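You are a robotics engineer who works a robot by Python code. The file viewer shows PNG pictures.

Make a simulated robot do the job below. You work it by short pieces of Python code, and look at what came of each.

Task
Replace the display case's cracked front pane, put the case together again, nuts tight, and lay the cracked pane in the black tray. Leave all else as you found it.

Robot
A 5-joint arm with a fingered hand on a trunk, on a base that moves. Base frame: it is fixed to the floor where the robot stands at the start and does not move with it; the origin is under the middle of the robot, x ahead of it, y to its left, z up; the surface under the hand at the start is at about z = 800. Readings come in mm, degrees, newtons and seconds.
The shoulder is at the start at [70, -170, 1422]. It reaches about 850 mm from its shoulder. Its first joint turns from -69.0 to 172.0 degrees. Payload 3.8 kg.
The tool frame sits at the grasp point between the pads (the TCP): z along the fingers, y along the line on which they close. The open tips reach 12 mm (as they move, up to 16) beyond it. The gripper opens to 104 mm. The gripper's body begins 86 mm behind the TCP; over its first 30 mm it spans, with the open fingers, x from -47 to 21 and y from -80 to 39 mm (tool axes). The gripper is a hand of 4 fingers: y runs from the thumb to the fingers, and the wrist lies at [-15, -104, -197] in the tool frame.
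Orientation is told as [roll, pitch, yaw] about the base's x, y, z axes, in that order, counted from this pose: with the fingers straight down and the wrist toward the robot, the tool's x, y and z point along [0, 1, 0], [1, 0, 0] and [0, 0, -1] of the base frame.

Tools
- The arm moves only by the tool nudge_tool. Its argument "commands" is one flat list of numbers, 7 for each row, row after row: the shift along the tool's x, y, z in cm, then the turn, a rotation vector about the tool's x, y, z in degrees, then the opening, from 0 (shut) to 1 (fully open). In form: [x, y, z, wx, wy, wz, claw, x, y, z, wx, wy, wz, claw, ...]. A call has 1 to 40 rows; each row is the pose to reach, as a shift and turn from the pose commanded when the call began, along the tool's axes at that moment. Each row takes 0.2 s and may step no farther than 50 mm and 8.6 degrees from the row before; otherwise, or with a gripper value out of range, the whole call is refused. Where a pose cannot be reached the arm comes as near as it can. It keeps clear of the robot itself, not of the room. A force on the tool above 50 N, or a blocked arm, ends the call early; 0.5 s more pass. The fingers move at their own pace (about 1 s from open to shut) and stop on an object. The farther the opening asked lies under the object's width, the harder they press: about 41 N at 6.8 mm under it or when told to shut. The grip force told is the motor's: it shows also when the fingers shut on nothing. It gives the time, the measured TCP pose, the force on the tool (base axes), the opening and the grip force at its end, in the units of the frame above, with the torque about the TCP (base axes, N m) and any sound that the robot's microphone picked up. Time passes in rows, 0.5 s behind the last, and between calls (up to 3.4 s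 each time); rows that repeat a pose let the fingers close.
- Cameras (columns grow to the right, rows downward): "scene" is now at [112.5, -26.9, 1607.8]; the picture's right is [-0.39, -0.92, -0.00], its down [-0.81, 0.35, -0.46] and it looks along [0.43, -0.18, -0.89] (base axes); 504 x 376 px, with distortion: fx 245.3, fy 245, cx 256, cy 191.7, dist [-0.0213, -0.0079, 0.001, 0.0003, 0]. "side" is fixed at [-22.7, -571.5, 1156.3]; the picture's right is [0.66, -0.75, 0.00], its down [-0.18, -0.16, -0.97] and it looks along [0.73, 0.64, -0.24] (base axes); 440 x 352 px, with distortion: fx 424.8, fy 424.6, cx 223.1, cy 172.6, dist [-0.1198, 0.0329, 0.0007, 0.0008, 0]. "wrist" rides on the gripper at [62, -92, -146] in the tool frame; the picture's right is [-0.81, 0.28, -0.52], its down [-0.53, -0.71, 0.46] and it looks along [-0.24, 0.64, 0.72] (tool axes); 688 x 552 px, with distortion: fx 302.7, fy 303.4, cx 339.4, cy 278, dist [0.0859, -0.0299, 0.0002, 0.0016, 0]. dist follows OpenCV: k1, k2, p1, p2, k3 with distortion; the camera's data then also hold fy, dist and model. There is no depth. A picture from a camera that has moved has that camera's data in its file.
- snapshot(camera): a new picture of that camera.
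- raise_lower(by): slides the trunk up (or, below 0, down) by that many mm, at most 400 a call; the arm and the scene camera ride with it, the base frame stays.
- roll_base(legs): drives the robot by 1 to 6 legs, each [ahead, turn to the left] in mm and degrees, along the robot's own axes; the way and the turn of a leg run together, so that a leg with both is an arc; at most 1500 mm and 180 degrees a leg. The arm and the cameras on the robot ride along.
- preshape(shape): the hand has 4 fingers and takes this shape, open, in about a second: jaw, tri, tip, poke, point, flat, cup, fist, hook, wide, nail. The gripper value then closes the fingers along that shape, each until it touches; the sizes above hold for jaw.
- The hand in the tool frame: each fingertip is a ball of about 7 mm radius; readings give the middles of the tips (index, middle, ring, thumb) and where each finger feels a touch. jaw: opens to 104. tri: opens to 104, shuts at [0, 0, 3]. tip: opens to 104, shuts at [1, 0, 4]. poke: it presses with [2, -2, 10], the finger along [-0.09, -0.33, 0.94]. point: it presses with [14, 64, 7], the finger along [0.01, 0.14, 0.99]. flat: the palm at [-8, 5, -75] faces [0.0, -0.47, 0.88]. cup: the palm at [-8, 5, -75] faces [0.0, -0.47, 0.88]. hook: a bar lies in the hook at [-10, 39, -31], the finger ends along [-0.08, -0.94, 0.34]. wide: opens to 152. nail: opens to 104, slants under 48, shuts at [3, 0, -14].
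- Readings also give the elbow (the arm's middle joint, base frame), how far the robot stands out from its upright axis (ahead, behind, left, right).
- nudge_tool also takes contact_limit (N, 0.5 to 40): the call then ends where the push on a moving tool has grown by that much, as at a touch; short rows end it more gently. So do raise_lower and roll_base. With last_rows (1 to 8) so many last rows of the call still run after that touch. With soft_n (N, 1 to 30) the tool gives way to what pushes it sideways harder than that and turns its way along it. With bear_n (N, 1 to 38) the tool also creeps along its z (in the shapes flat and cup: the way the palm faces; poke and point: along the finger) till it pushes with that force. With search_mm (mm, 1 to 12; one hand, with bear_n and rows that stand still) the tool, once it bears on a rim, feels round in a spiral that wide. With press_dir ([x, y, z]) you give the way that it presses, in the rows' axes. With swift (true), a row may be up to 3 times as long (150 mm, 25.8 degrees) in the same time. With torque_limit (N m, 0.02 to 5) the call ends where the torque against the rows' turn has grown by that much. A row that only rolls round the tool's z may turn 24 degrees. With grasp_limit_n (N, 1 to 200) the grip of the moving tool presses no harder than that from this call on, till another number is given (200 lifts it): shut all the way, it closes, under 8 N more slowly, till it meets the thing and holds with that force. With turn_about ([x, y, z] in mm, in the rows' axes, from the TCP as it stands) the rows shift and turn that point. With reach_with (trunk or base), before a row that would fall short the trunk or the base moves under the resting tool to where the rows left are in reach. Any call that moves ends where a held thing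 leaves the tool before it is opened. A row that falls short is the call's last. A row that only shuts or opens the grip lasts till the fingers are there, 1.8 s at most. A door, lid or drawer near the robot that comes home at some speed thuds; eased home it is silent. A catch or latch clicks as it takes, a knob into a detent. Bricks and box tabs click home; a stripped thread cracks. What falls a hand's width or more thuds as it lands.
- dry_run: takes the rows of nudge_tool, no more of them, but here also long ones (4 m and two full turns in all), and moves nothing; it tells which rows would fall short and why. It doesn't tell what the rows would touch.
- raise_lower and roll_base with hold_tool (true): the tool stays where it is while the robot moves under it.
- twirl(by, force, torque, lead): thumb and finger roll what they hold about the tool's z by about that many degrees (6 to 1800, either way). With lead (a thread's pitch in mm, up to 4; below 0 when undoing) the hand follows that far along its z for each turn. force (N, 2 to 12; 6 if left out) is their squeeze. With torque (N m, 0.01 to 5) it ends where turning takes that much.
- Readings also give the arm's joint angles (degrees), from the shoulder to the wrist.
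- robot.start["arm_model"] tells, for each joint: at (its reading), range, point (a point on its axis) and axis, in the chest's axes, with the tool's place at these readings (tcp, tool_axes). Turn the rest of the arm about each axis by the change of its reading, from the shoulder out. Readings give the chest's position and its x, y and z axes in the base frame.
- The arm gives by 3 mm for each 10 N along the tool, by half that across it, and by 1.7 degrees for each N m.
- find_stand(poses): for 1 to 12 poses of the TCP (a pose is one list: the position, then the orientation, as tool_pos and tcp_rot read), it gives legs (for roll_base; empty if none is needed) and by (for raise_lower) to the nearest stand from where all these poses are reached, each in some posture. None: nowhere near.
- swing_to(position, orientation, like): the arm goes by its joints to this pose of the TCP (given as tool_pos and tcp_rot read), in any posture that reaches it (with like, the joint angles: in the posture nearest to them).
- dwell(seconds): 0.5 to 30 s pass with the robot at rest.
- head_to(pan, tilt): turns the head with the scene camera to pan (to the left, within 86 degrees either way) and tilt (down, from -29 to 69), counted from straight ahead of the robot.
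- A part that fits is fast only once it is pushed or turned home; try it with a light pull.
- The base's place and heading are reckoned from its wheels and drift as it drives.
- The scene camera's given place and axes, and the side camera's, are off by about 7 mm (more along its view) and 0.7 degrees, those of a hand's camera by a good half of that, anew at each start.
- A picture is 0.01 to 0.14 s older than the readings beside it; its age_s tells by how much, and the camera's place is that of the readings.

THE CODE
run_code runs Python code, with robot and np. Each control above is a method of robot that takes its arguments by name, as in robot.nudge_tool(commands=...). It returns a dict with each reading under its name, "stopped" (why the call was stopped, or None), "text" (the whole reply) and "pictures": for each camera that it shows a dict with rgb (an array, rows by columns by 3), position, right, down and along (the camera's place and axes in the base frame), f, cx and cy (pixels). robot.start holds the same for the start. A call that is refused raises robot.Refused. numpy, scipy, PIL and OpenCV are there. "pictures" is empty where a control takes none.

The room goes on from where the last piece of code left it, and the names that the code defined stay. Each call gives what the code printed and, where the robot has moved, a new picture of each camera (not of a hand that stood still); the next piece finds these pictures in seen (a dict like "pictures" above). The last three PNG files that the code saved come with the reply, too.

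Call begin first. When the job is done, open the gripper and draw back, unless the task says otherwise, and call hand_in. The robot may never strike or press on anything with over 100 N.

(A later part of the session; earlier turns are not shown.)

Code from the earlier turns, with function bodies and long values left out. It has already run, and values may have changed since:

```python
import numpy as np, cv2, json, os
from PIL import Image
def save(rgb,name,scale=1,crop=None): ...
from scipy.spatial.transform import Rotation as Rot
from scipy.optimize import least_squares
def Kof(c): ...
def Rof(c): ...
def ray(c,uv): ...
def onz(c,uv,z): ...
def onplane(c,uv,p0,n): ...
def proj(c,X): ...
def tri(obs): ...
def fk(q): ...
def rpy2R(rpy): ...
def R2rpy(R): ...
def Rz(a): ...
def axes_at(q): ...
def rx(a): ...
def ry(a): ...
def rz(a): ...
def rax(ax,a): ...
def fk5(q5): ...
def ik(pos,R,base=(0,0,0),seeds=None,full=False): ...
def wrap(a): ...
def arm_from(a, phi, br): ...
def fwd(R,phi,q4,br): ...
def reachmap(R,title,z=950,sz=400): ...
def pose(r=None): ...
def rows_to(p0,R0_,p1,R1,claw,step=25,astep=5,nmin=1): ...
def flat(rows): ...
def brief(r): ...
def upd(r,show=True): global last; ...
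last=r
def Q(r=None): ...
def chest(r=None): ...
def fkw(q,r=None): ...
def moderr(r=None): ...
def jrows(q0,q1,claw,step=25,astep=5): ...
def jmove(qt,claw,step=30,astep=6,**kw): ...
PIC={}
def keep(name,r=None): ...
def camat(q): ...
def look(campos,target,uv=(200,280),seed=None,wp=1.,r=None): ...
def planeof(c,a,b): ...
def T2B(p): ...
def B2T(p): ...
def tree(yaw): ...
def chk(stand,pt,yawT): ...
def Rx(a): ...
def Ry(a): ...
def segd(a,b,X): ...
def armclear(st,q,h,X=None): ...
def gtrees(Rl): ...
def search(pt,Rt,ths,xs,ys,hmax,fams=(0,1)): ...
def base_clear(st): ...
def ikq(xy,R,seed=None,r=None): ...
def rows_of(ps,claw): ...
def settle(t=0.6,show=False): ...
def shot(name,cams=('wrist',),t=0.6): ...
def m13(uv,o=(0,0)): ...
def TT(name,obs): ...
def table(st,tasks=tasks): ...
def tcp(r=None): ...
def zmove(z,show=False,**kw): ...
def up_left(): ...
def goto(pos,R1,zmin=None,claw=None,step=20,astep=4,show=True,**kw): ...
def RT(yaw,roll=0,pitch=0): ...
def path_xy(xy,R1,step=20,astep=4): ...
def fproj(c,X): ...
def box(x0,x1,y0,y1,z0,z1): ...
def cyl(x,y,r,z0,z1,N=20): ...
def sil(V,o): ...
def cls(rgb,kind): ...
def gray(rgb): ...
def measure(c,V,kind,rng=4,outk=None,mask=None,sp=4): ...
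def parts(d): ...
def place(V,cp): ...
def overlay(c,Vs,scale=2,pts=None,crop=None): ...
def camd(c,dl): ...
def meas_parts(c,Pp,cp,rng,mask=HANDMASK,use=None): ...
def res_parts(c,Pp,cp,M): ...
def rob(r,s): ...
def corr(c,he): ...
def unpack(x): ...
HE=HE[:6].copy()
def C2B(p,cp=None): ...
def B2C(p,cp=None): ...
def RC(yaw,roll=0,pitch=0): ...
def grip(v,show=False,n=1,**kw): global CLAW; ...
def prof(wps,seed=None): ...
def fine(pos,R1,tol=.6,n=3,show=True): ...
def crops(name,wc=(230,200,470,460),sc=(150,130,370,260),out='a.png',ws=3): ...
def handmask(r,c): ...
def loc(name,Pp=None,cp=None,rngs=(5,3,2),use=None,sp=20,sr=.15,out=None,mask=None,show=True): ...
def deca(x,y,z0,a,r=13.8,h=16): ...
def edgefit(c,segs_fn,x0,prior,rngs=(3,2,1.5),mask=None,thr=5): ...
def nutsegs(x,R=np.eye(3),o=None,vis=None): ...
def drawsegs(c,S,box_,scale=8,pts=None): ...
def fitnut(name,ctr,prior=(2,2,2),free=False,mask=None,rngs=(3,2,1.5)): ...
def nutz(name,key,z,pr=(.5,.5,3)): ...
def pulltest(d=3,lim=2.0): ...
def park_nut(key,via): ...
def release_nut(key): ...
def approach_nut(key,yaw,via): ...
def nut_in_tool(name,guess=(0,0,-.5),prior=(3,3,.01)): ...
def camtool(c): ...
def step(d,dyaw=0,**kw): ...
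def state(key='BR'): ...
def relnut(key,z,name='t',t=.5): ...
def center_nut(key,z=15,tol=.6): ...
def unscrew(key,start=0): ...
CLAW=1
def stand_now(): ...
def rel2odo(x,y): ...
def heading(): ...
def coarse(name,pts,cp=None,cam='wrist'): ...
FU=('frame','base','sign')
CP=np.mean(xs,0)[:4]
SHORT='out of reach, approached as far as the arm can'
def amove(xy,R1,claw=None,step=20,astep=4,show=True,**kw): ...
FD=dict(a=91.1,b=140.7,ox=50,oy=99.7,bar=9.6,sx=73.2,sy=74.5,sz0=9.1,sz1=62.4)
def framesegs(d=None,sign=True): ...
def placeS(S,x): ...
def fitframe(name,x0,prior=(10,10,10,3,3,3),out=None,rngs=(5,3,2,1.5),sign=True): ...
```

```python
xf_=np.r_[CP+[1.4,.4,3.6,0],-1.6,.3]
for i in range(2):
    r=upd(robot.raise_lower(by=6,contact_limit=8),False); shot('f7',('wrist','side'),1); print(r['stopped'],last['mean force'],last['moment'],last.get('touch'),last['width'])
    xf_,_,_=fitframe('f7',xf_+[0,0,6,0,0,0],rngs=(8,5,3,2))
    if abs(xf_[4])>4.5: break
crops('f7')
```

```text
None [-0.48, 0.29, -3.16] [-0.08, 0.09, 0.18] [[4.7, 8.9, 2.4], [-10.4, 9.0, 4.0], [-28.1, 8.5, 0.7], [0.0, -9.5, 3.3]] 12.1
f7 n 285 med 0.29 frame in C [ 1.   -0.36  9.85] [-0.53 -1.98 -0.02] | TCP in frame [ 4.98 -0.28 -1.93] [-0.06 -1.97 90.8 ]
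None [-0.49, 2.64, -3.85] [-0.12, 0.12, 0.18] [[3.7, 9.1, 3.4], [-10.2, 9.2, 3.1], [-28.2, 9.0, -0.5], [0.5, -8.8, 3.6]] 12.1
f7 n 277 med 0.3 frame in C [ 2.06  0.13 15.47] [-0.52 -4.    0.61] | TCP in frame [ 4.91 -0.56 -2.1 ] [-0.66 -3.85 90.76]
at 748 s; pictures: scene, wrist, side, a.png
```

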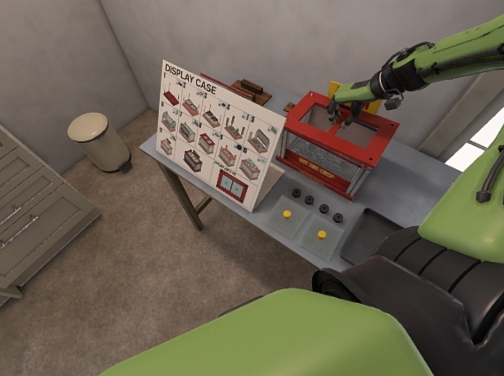

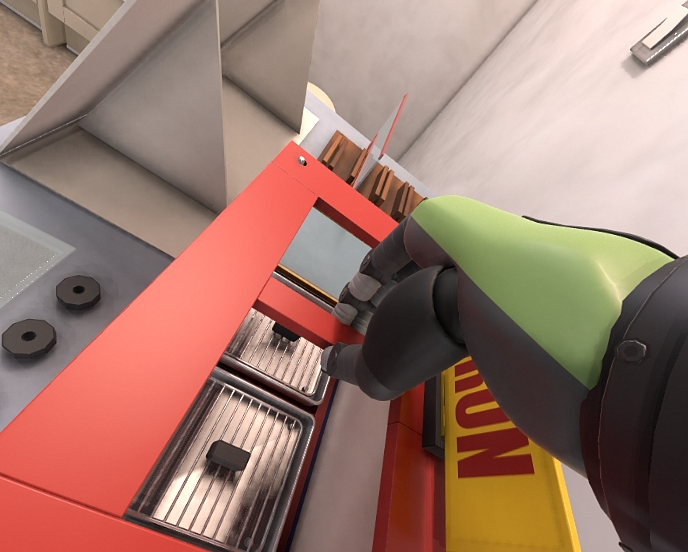

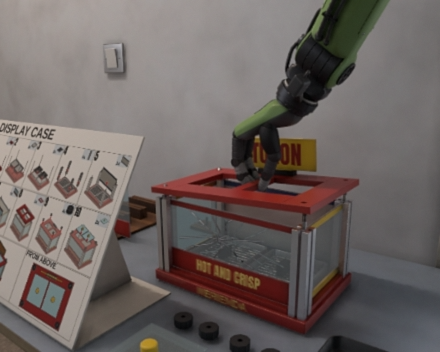

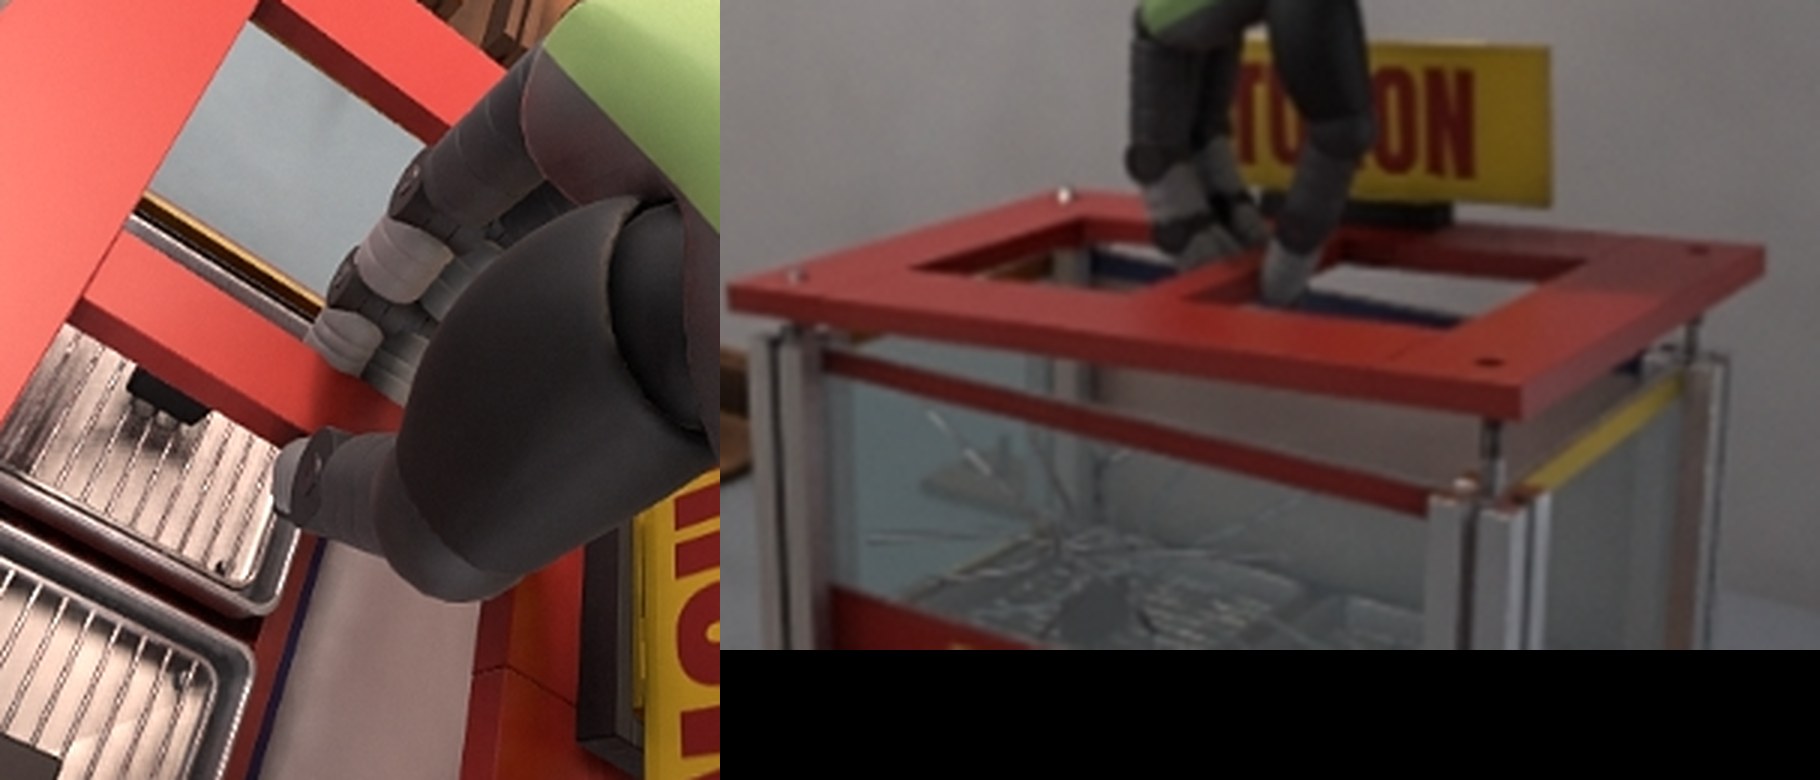

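```python
for i in range(3):
    r=upd(robot.raise_lower(by=5,contact_limit=6),False); shot('f8',('wrist','side'),1); print(r['stopped'],last['mean force'],last['moment'],last.get('touch'),last['width'])
    xf_,_,_=fitframe('f8',xf_+[0,0,5,0,0,0],rngs=(12,8,5,3,2))
    if abs(xf_[4])>6 or r['stopped']: break
crops('f8',sc=(150,110,370,240))
```

```text
None [-0.46, 2.04, -3.5] [-0.11, 0.09, 0.21] [[3.3, 9.5, 3.3], [-9.5, 8.8, 4.5], [-28.0, 9.1, -0.6], [0.5, -9.0, 2.7]] 12.1
f8 n 271 med 0.31 frame in C [ 2.04  0.65 21.22] [-0.51 -3.7   1.28] | TCP in frame [ 4.84 -0.46 -2.28] [-1.21 -3.69 90.73]
None [0.1, -0.03, -2.56] [0.0, -0.01, -0.02] [[6.9, 10.9, 4.0], [-10.4, 6.9, 2.7], [-24.9, 3.2, 0.0], [4.0, -8.2, 2.4]] 10.6
f8 n 112 med 0.5 frame in C [ 4.55  1.71 27.13] [-2.83 -7.22  6.02] | TCP in frame [ 1.95 -2.17 -4.67] [-6.43 -7.07 92.75]
at 752 s; pictures: scene, wrist, side, a.png
```

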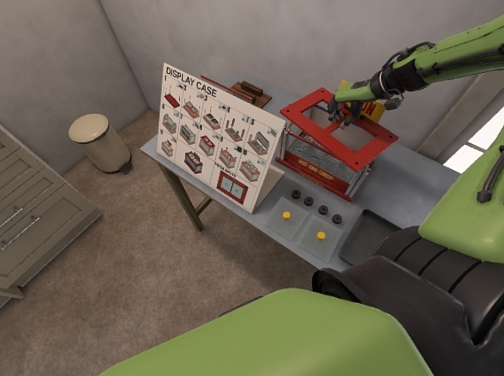

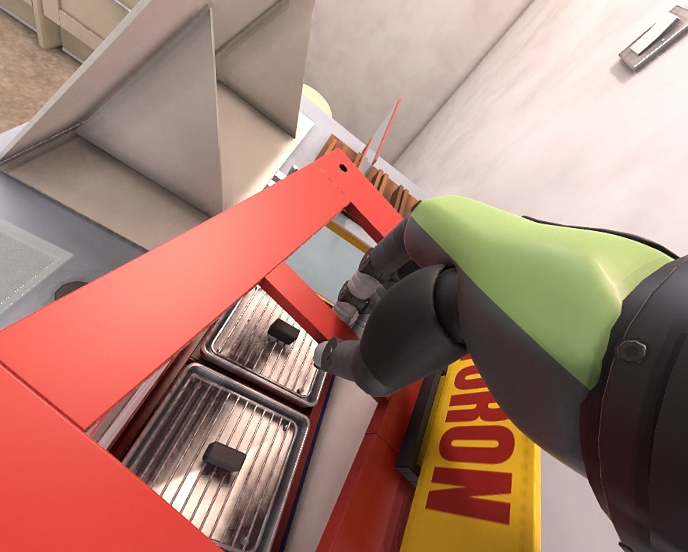

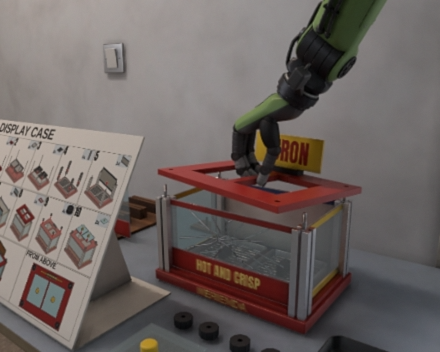

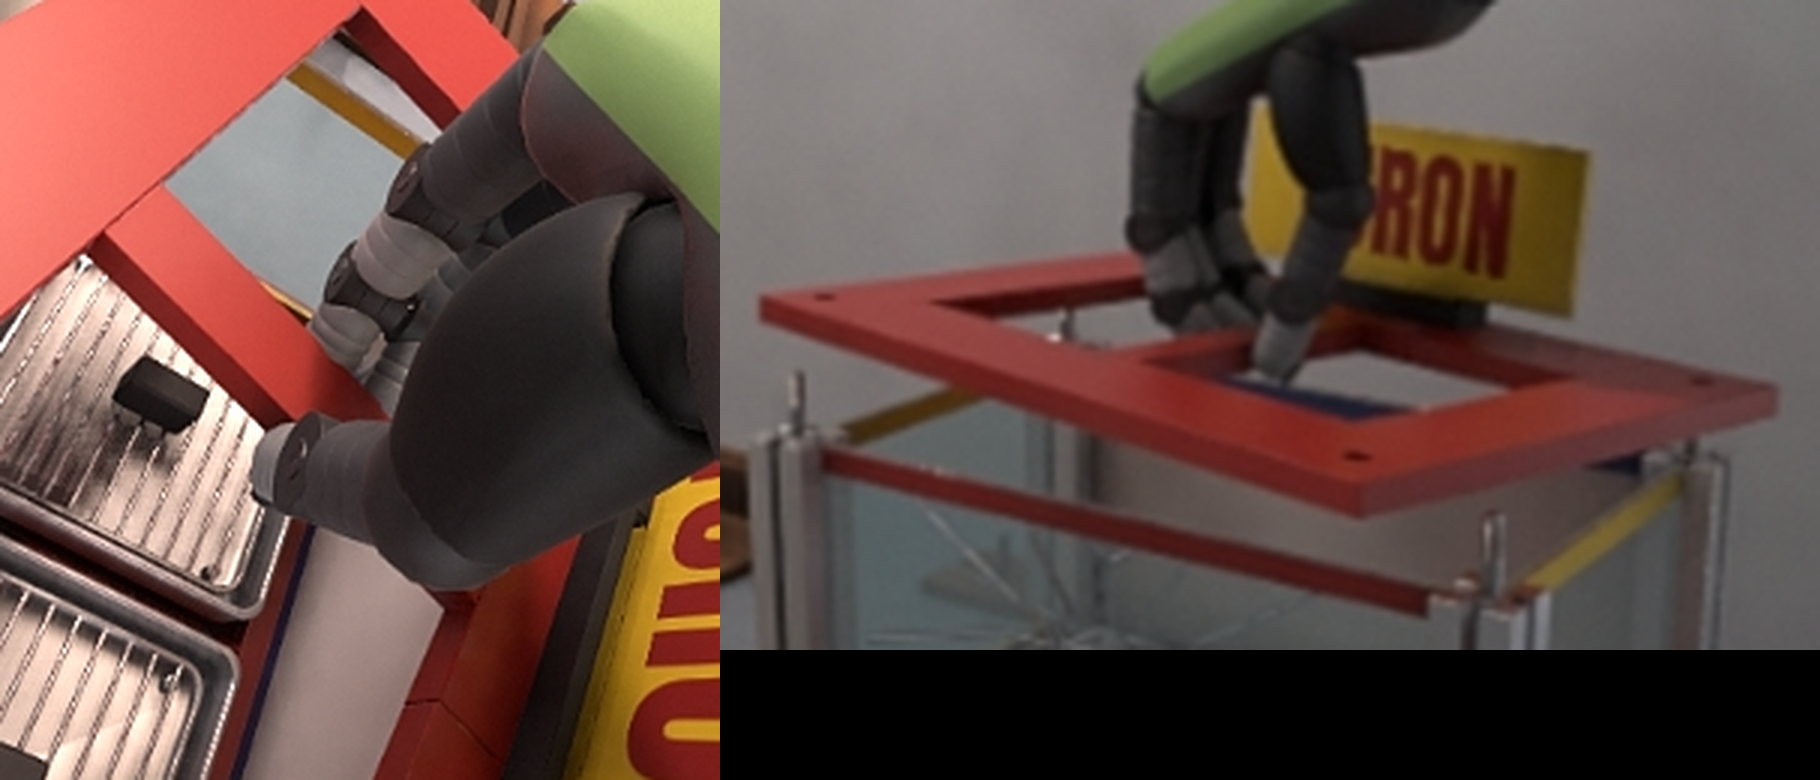

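```python
r=upd(robot.raise_lower(by=35,contact_limit=5)); shot('f9',('wrist','side'),1); print(last['mean force'],last['moment'],last.get('touch'),last['width'])
def coarse6(name,pts,x0):
    c=corr(PIC[name]['wrist'],HE); X=np.array([p for p,_ in pts],float); U=np.array([u for _,u in pts],float)-.5
    z=least_squares(lambda x:np.r_[(fproj(c,place(X,x))-U).ravel(),(x[:3]-x0[:3])/10],np.r_[x0,0,0][:6]); print('coarse',z.x,np.abs(z.fun).max()); return z.x
g=coarse6('f9',[((-91,141,0),(338,149)),((-75,125,0),(344,168)),((-50,99.7,0),(350,202)),((-50,9.6,0),(284,261)),((-50,-9.6,0),(265,277)),((-50,-99.7,0),(84,431))],CP+[0,0,62,-13])
xf_,pf,Rf=fitframe('f9',g,out='a.png')
```

```text
t 754.9 pos [512.7, -160.7, 1020.3] rot [0.0, -0.1, 95.9] F [-0.1, -0.5, -2.1] w 10.2 g 29.8 q [-47.3, 117.6, 86.5, 23.6, 93.7] h 1325.7 base [-96.8, -422.7, 65.6]  
[-0.1, 0.06, -2.4] [-0.01, 0.05, -0.01] [[6.9, 9.0, 2.3], [-11.9, 7.8, 2.7], [-29.5, 7.0, 5.2], [-1.2, -10.5, 3.4]] 10.2
coarse [ 506.88 -159.97 1022.46   -8.55   -1.4     3.15] 1.3015983668615831
f9 n 117 med 0.38 frame in C [ 0.72  1.28 58.01] [-13.74  -3.     4.87] | TCP in frame [ 6.36 -0.9   2.12] [ -5.57  -1.82 103.66]
at 756 s; pictures: scene, wrist, side, a.png
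```

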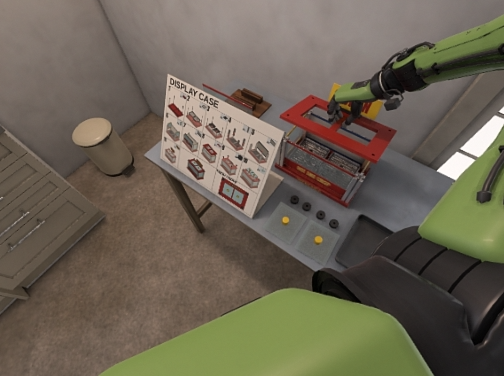

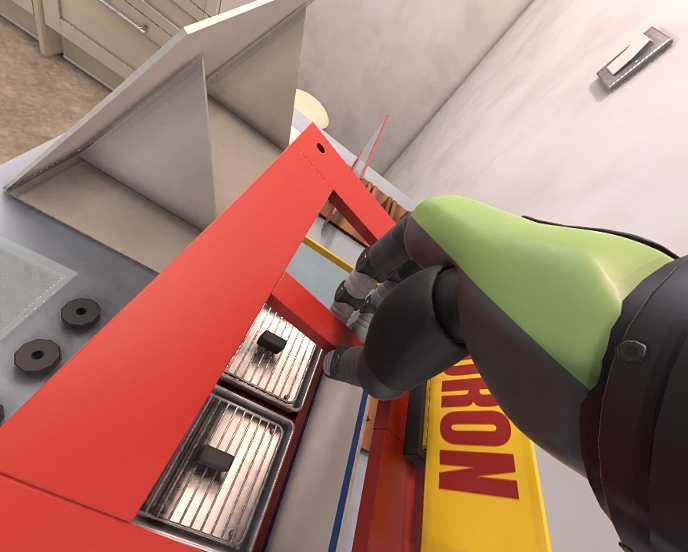

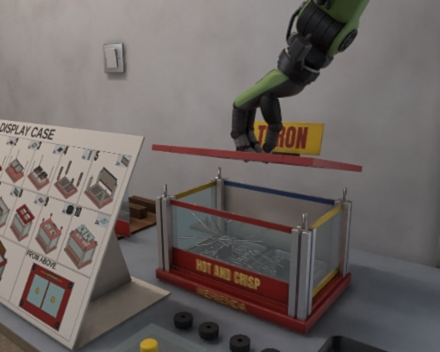

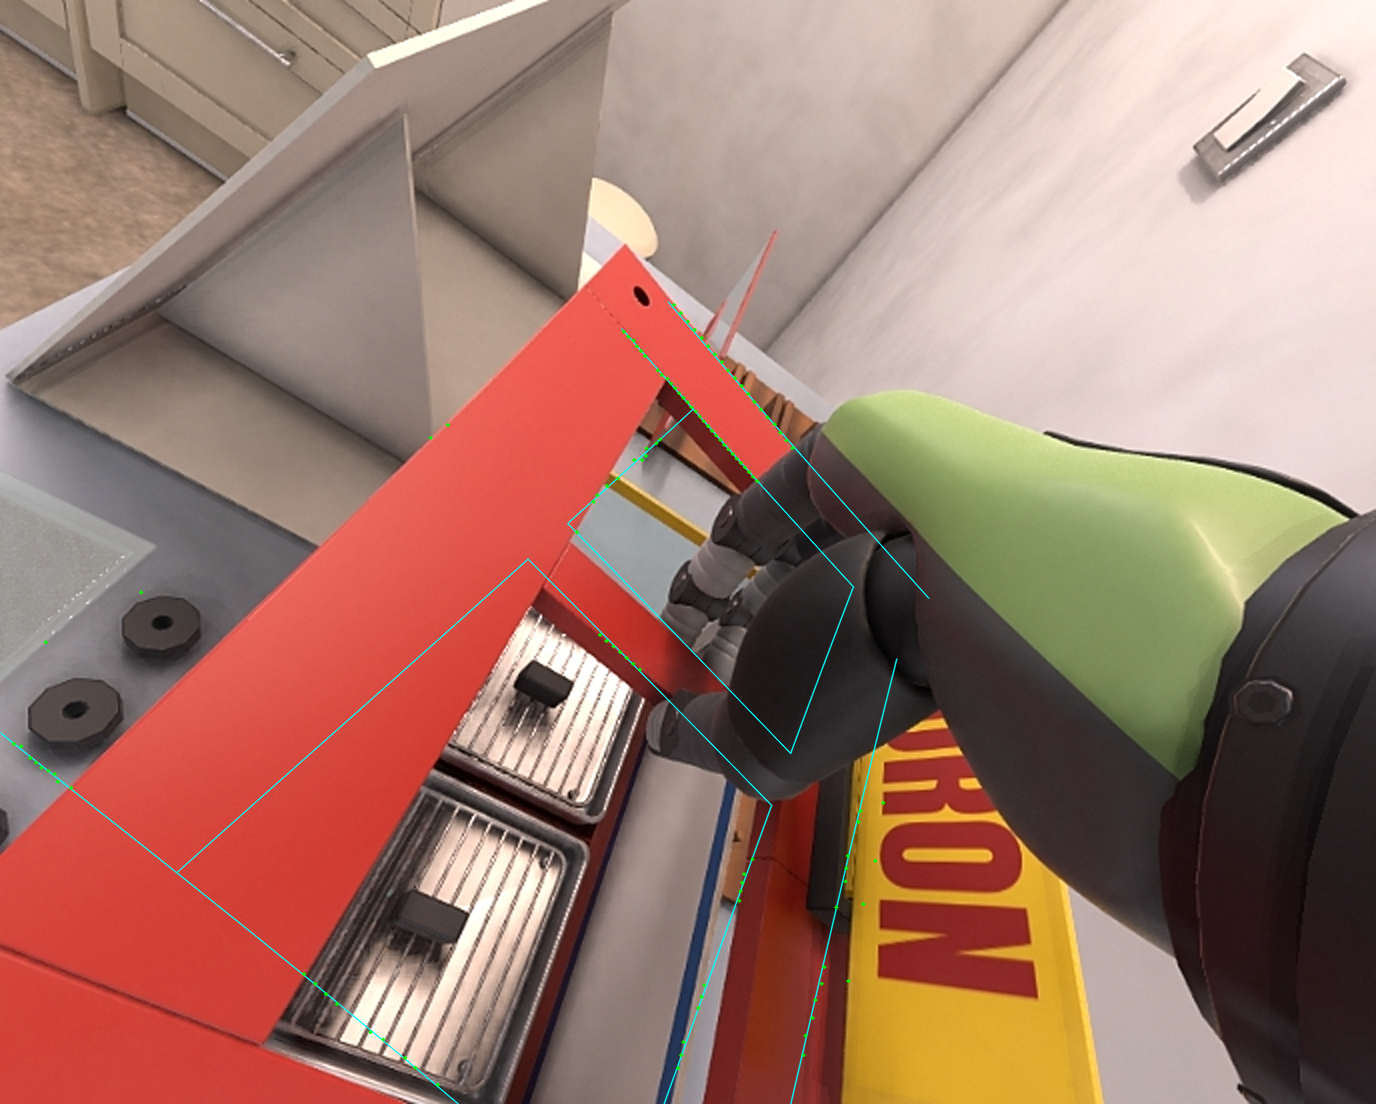

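```python
g=coarse6('f9',[((-91,141,0),(313,122)),((-75,125,0),(320.5,148)),((-50,99.7,0),(333,190)),((-50,9.6,0),(285,272)),((-50,-9.6,0),(272,292)),((-50,-99.7,0),(132,522))],CP+[0,0,62,-3])
xf_,pf,Rf=fitframe('f9',g)
shot('f10',('wrist','side'),.5); print(last['mean force'],last['moment'],last.get('touch'),last['width'],last['fingertips'])
xf_,pf,Rf=fitframe('f10',xf_,rngs=(8,5,3,2),out='a.png'); crops('f10',sc=(150,100,370,230),out='b.png')
```

```text
coarse [ 511.45 -161.33 1021.02    3.63   -3.06   15.12] 2.9467483623225803
f9 n 261 med 0.19 frame in C [ 4.65 -0.79 61.13] [-2.38 -2.97 14.18] | TCP in frame [ 2.53 -0.1  -0.91] [-14.42  -2.46  92.29]
[-0.21, -0.02, -3.02] [-0.01, 0.02, -0.01] [[8.2, 8.0, 3.1], [-11.6, 8.0, 2.8], [-29.5, 7.1, 6.0], [-2.1, -10.3, 3.3]] 9.8 [[8.0, 12.9, 3.7], [-11.8, 13.1, 3.9], [-27.6, 8.8, -1.2], [-2.0, -14.6, 2.7]]
f10 n 264 med 0.23 frame in C [ 4.51 -0.89 60.89] [-2.79 -3.13 13.74] | TCP in frame [ 2.64 -0.03 -0.67] [-14.    -2.53  92.67]
at 756 s; pictures: scene, wrist, side, a.png, b.png
```

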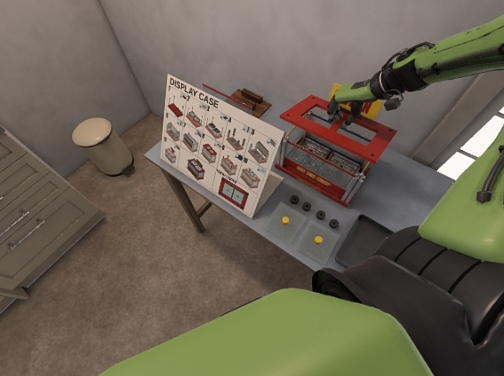

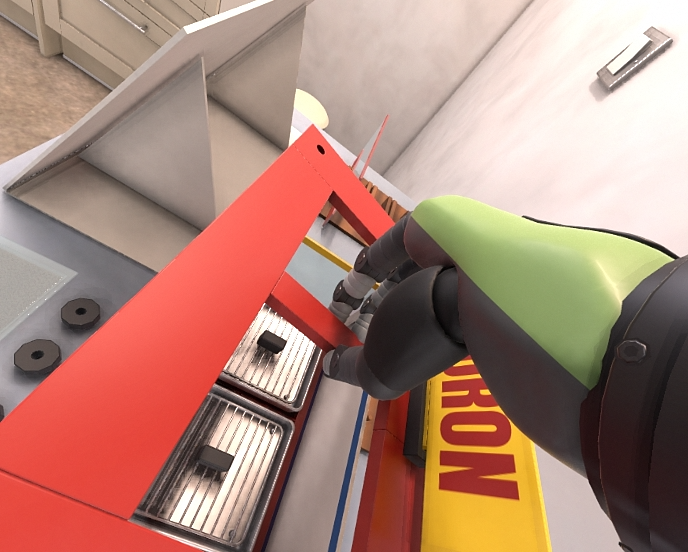

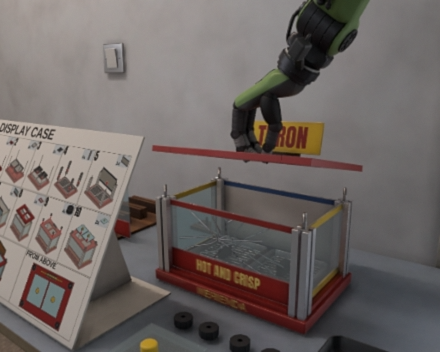

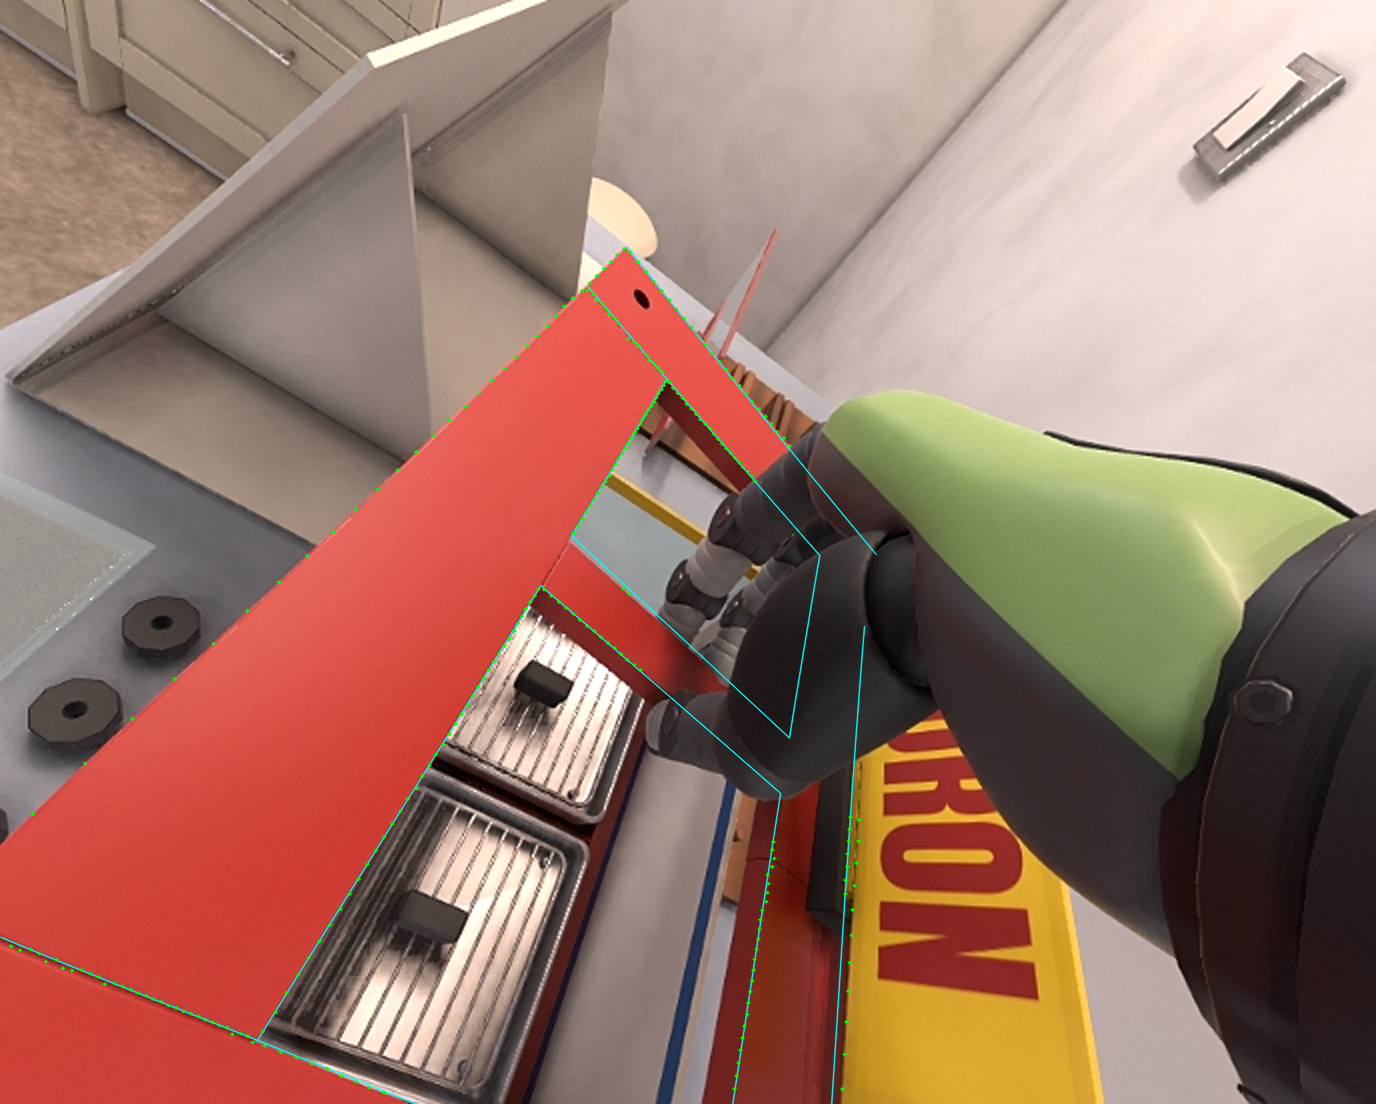

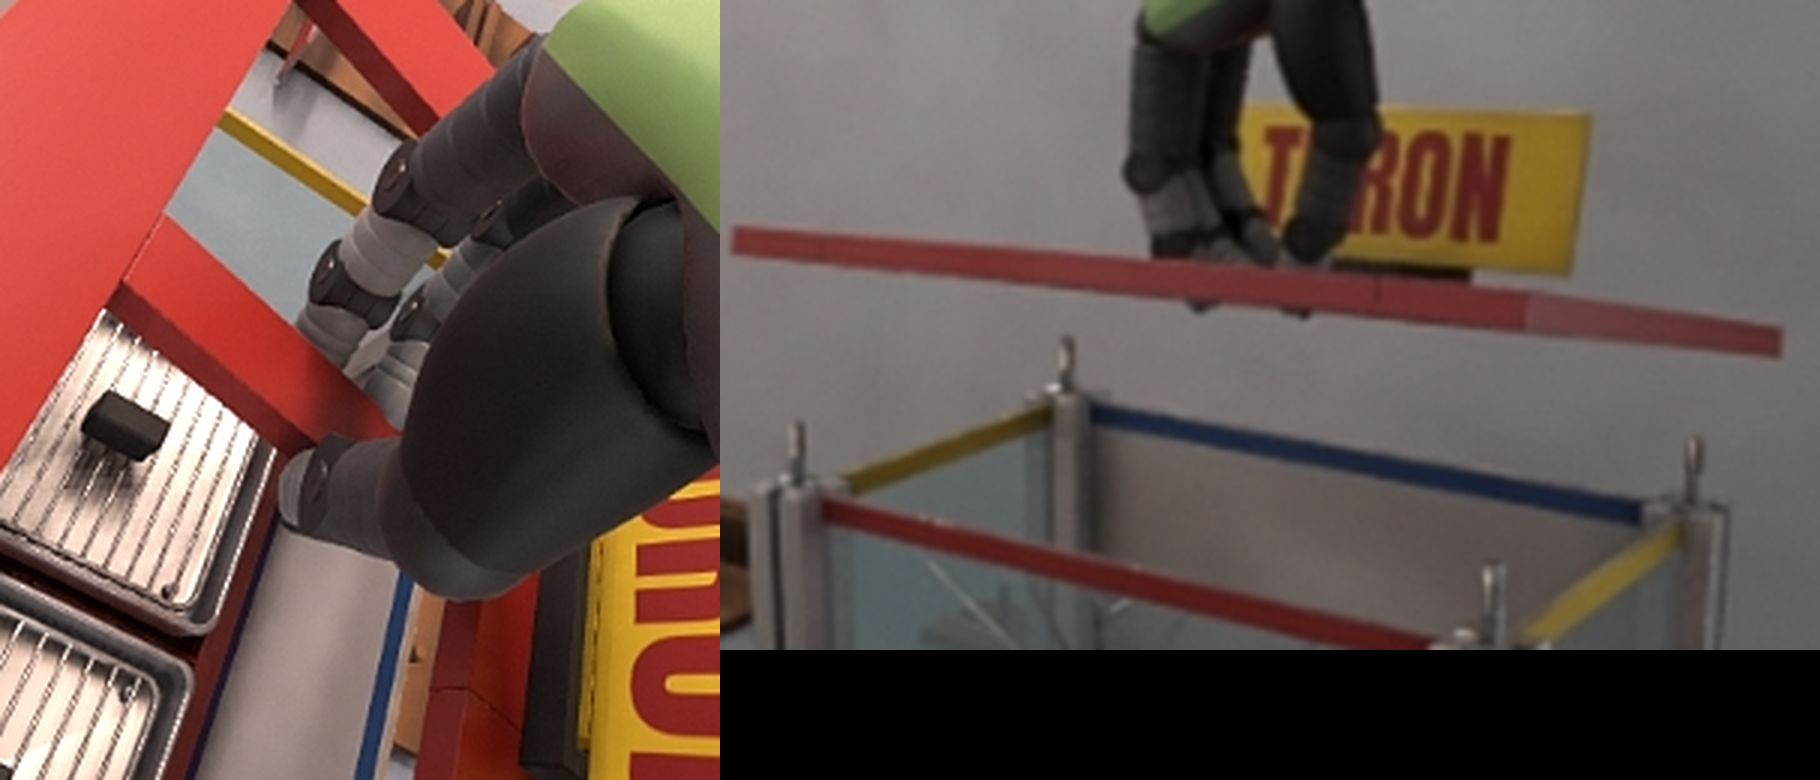

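```python
def held_pts(p,R,pf,Rf,pts): # points of a held object (object coords) in odometry for tool pose p,R
    Ro=R@Rf.T; return p+(np.array(pts,float)-pf)@Ro.T
FC=[(sx*91,sy*141,-11) for sx in (1,-1) for sy in (1,-1)]
Rlev=Rz(CP[3])@Rf
print(R2rpy(Rlev))
tgt=C2B(np.array([20,-312,0])+pf)
qs,ps=path_xy(tgt,Rlev,10,1)
for q,(p,R) in list(zip(qs,ps))[::4]+[(qs[-1],ps[-1])]:
    cs=B2C(held_pts(p,R,pf,Rf,FC)); print(B2C(p),q.round(),'low',round(cs[:,2].min()),'ymax',round(cs[:,1].max()))
print(up_left())
```

```text
[-14.    -2.53  98.68]
[ 5.01 -0.41 59.8 ] [-47. 118.  86.  24.  94.] low 21 ymax 144
[  7.21 -39.36  19.81] [-49. 111.  87.  21.  85.] low -15 ymax 105
[  9.42 -78.31 -12.84] [-51. 104.  86.  21.  78.] low -44 ymax 65
[  11.62 -117.27  -40.28] [-52.  98.  84.  21.  70.] low -68 ymax 26
[  13.82 -156.22  -63.48] [-53.  92.  81.  23.  63.] low -88 ymax -13
[  16.03 -195.17  -82.81] [-53.  87.  77.  26.  56.] low -104 ymax -53
[  18.23 -234.12  -98.25] [-53.  82.  72.  30.  51.] low -116 ymax -92
[  20.43 -273.08 -109.53] [-53.  78.  67.  35.  45.] low -123 ymax -132
[  22.64 -312.03 -116.16] [-53.  75.  61.  40.  41.] low -126 ymax -171
[  22.64 -312.03 -116.16] [-53.  75.  61.  40.  41.] low -126 ymax -171
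162.0
at 756 s; pictures: none, as the robot has not moved
```

```python
r=upd(robot.raise_lower(by=160,contact_limit=8)); settle(.5); print(last.get('touch'))
r=amove(tgt,Rlev,step=9,astep=1)
shot('f11',('wrist','side','scene'),.6); print(last['mean force'],last['moment'],last.get('touch'),last['width'])
def guess_held(pf,Rf,name):
    p,R=camtool(PIC[name]['wrist']); Ro=R@Rf.T; e=Rot.from_matrix(Ro).as_euler('xyz',degrees=True); return np.r_[p-Ro@pf,e[2],e[0],e[1]]
xf_,pf,Rf=fitframe('f11',guess_held(pf,Rf,'f11'),rngs=(8,5,3,2),out='a.png')
```

```text
t 760.9 pos [512.9, -161.1, 1066.6] rot [-0.1, -0.1, 95.9] F [0.6, -0.6, -0.4] w 0.1 g 19.1 q [-47.3, 117.7, 86.4, 23.7, 93.8] h 1370.9 base [-96.8, -422.7, 65.6] STOP the held thing left the tool; the commanded pose is now the measured one
None
t 769.1 pos [563.1, -468.1, 890.6] rot [-13.8, -2.6, 98.8] F [-0.1, 0.7, 0.0] w 0.1 g 29.9 q [-52.6, 75.0, 60.6, 40.9, 40.9] h 1369.6 base [-96.8, -422.7, 65.6]  
   >> heard : thud, thud
[0.09, -0.24, -0.08] [0.02, 0.03, -0.01] None 0.1
f11 n 89 med 0.45 frame in C [  24.18 -309.73  -71.76] [ 1.98 -0.66  1.87] | TCP in frame [-0.1  -2.53  1.32] [-15.6   -3.26  91.  ]
at 770 s; pictures: scene, wrist, side, a.png
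```

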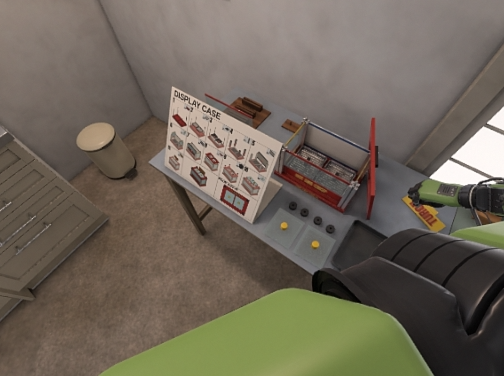

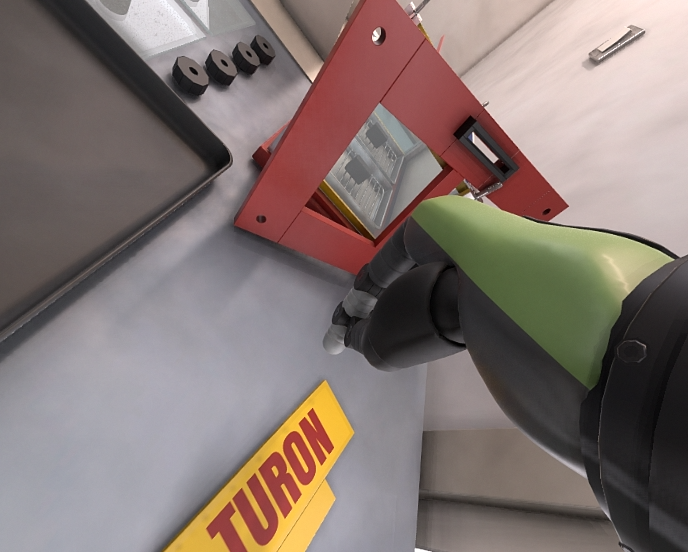

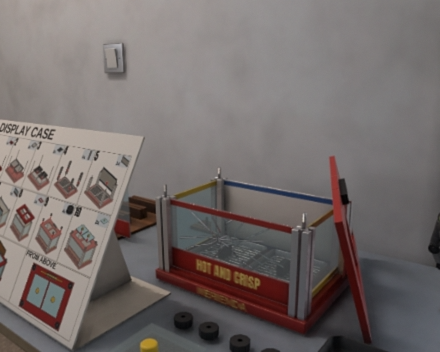

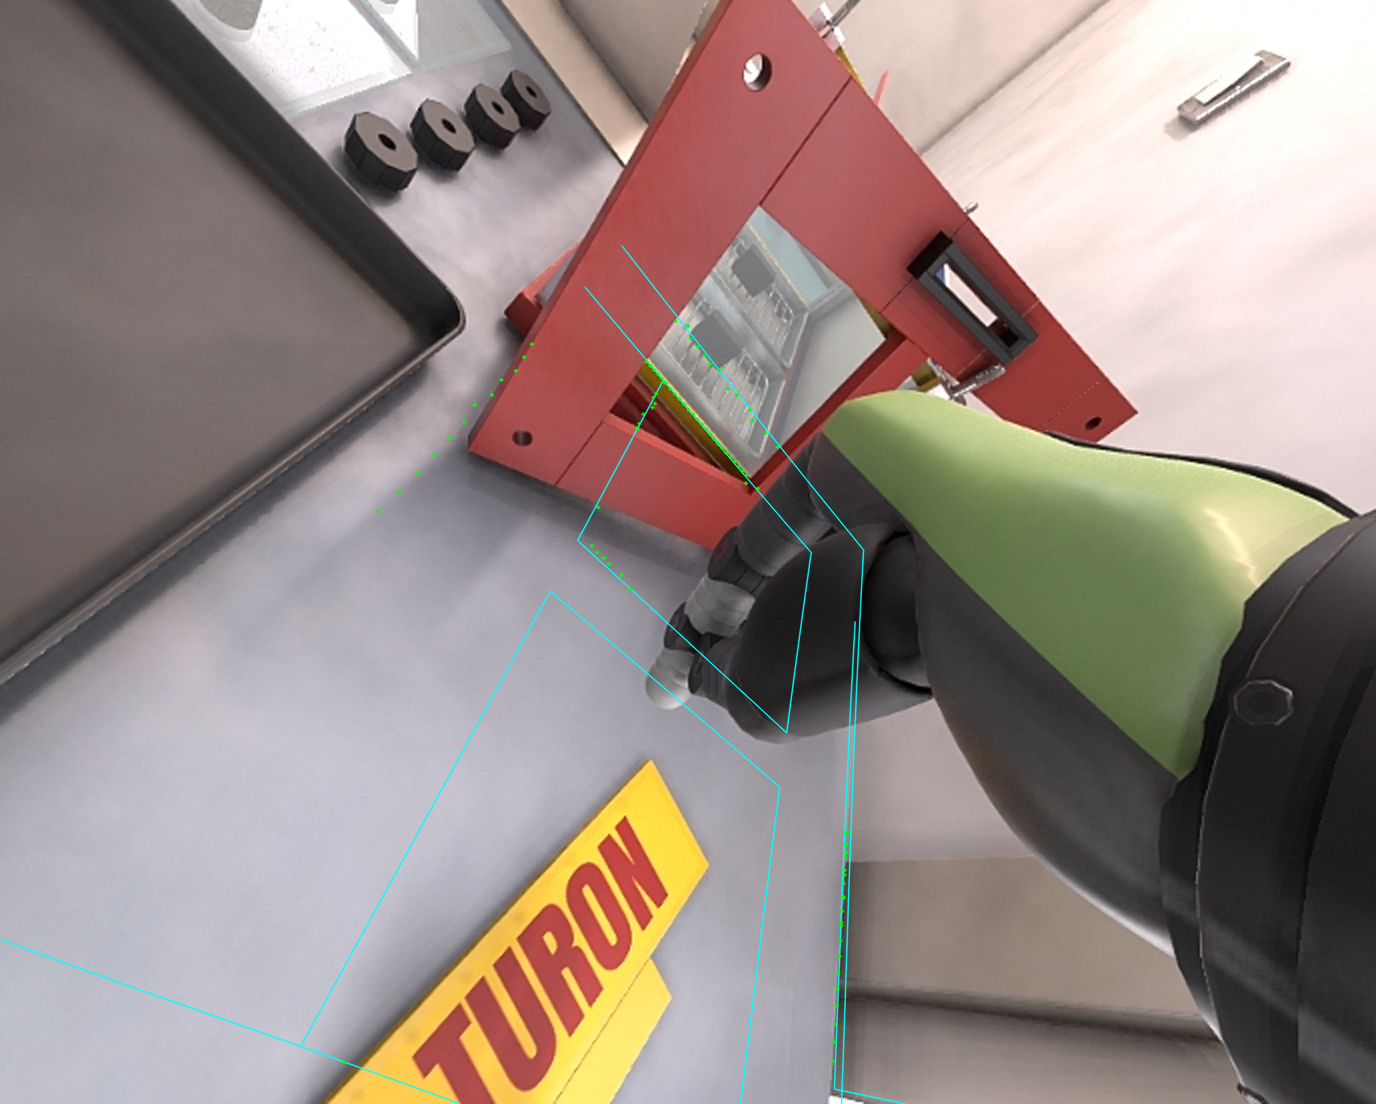

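```python
_upd=upd
class Halt(Exception): pass
ALLOW_SOUND=False
def upd(r,show=True):
    _upd(r,show)
    s=r['stopped'] or ''
    if 'left the tool' in s: brief(r); raise Halt(s)
    if s and 'as much as was asked' not in s: brief(r); raise Halt(s)
    if 'heard' in r and 'thud' in str(r['heard']) and not ALLOW_SOUND: brief(r); raise Halt('heard '+str(r['heard']))
    return r
save(PIC['f11']['scene']['rgb'],'a.png',6,(250,95,504,270))
upd(robot.raise_lower(by=up_left())); grip(.3,grasp_limit_n=20)
shot('m1',('wrist','side','scene')); save(PIC['m1']['wrist']['rgb'],'b.png',2); save(PIC['m1']['side']['rgb'],'c.png',5,(140,130,440,352))
```

```text
t 771.6 pos [563.0, -468.2, 1007.4] rot [-13.8, -2.6, 98.7] F [-0.4, -0.2, 0.5] w 0.1 g 30.1 q [-52.6, 74.8, 60.8, 40.6, 40.7] h 1486.6 base [-96.8, -422.7, 65.6]
at 773 s; pictures: scene, wrist, side, a.png, b.png, c.png
```

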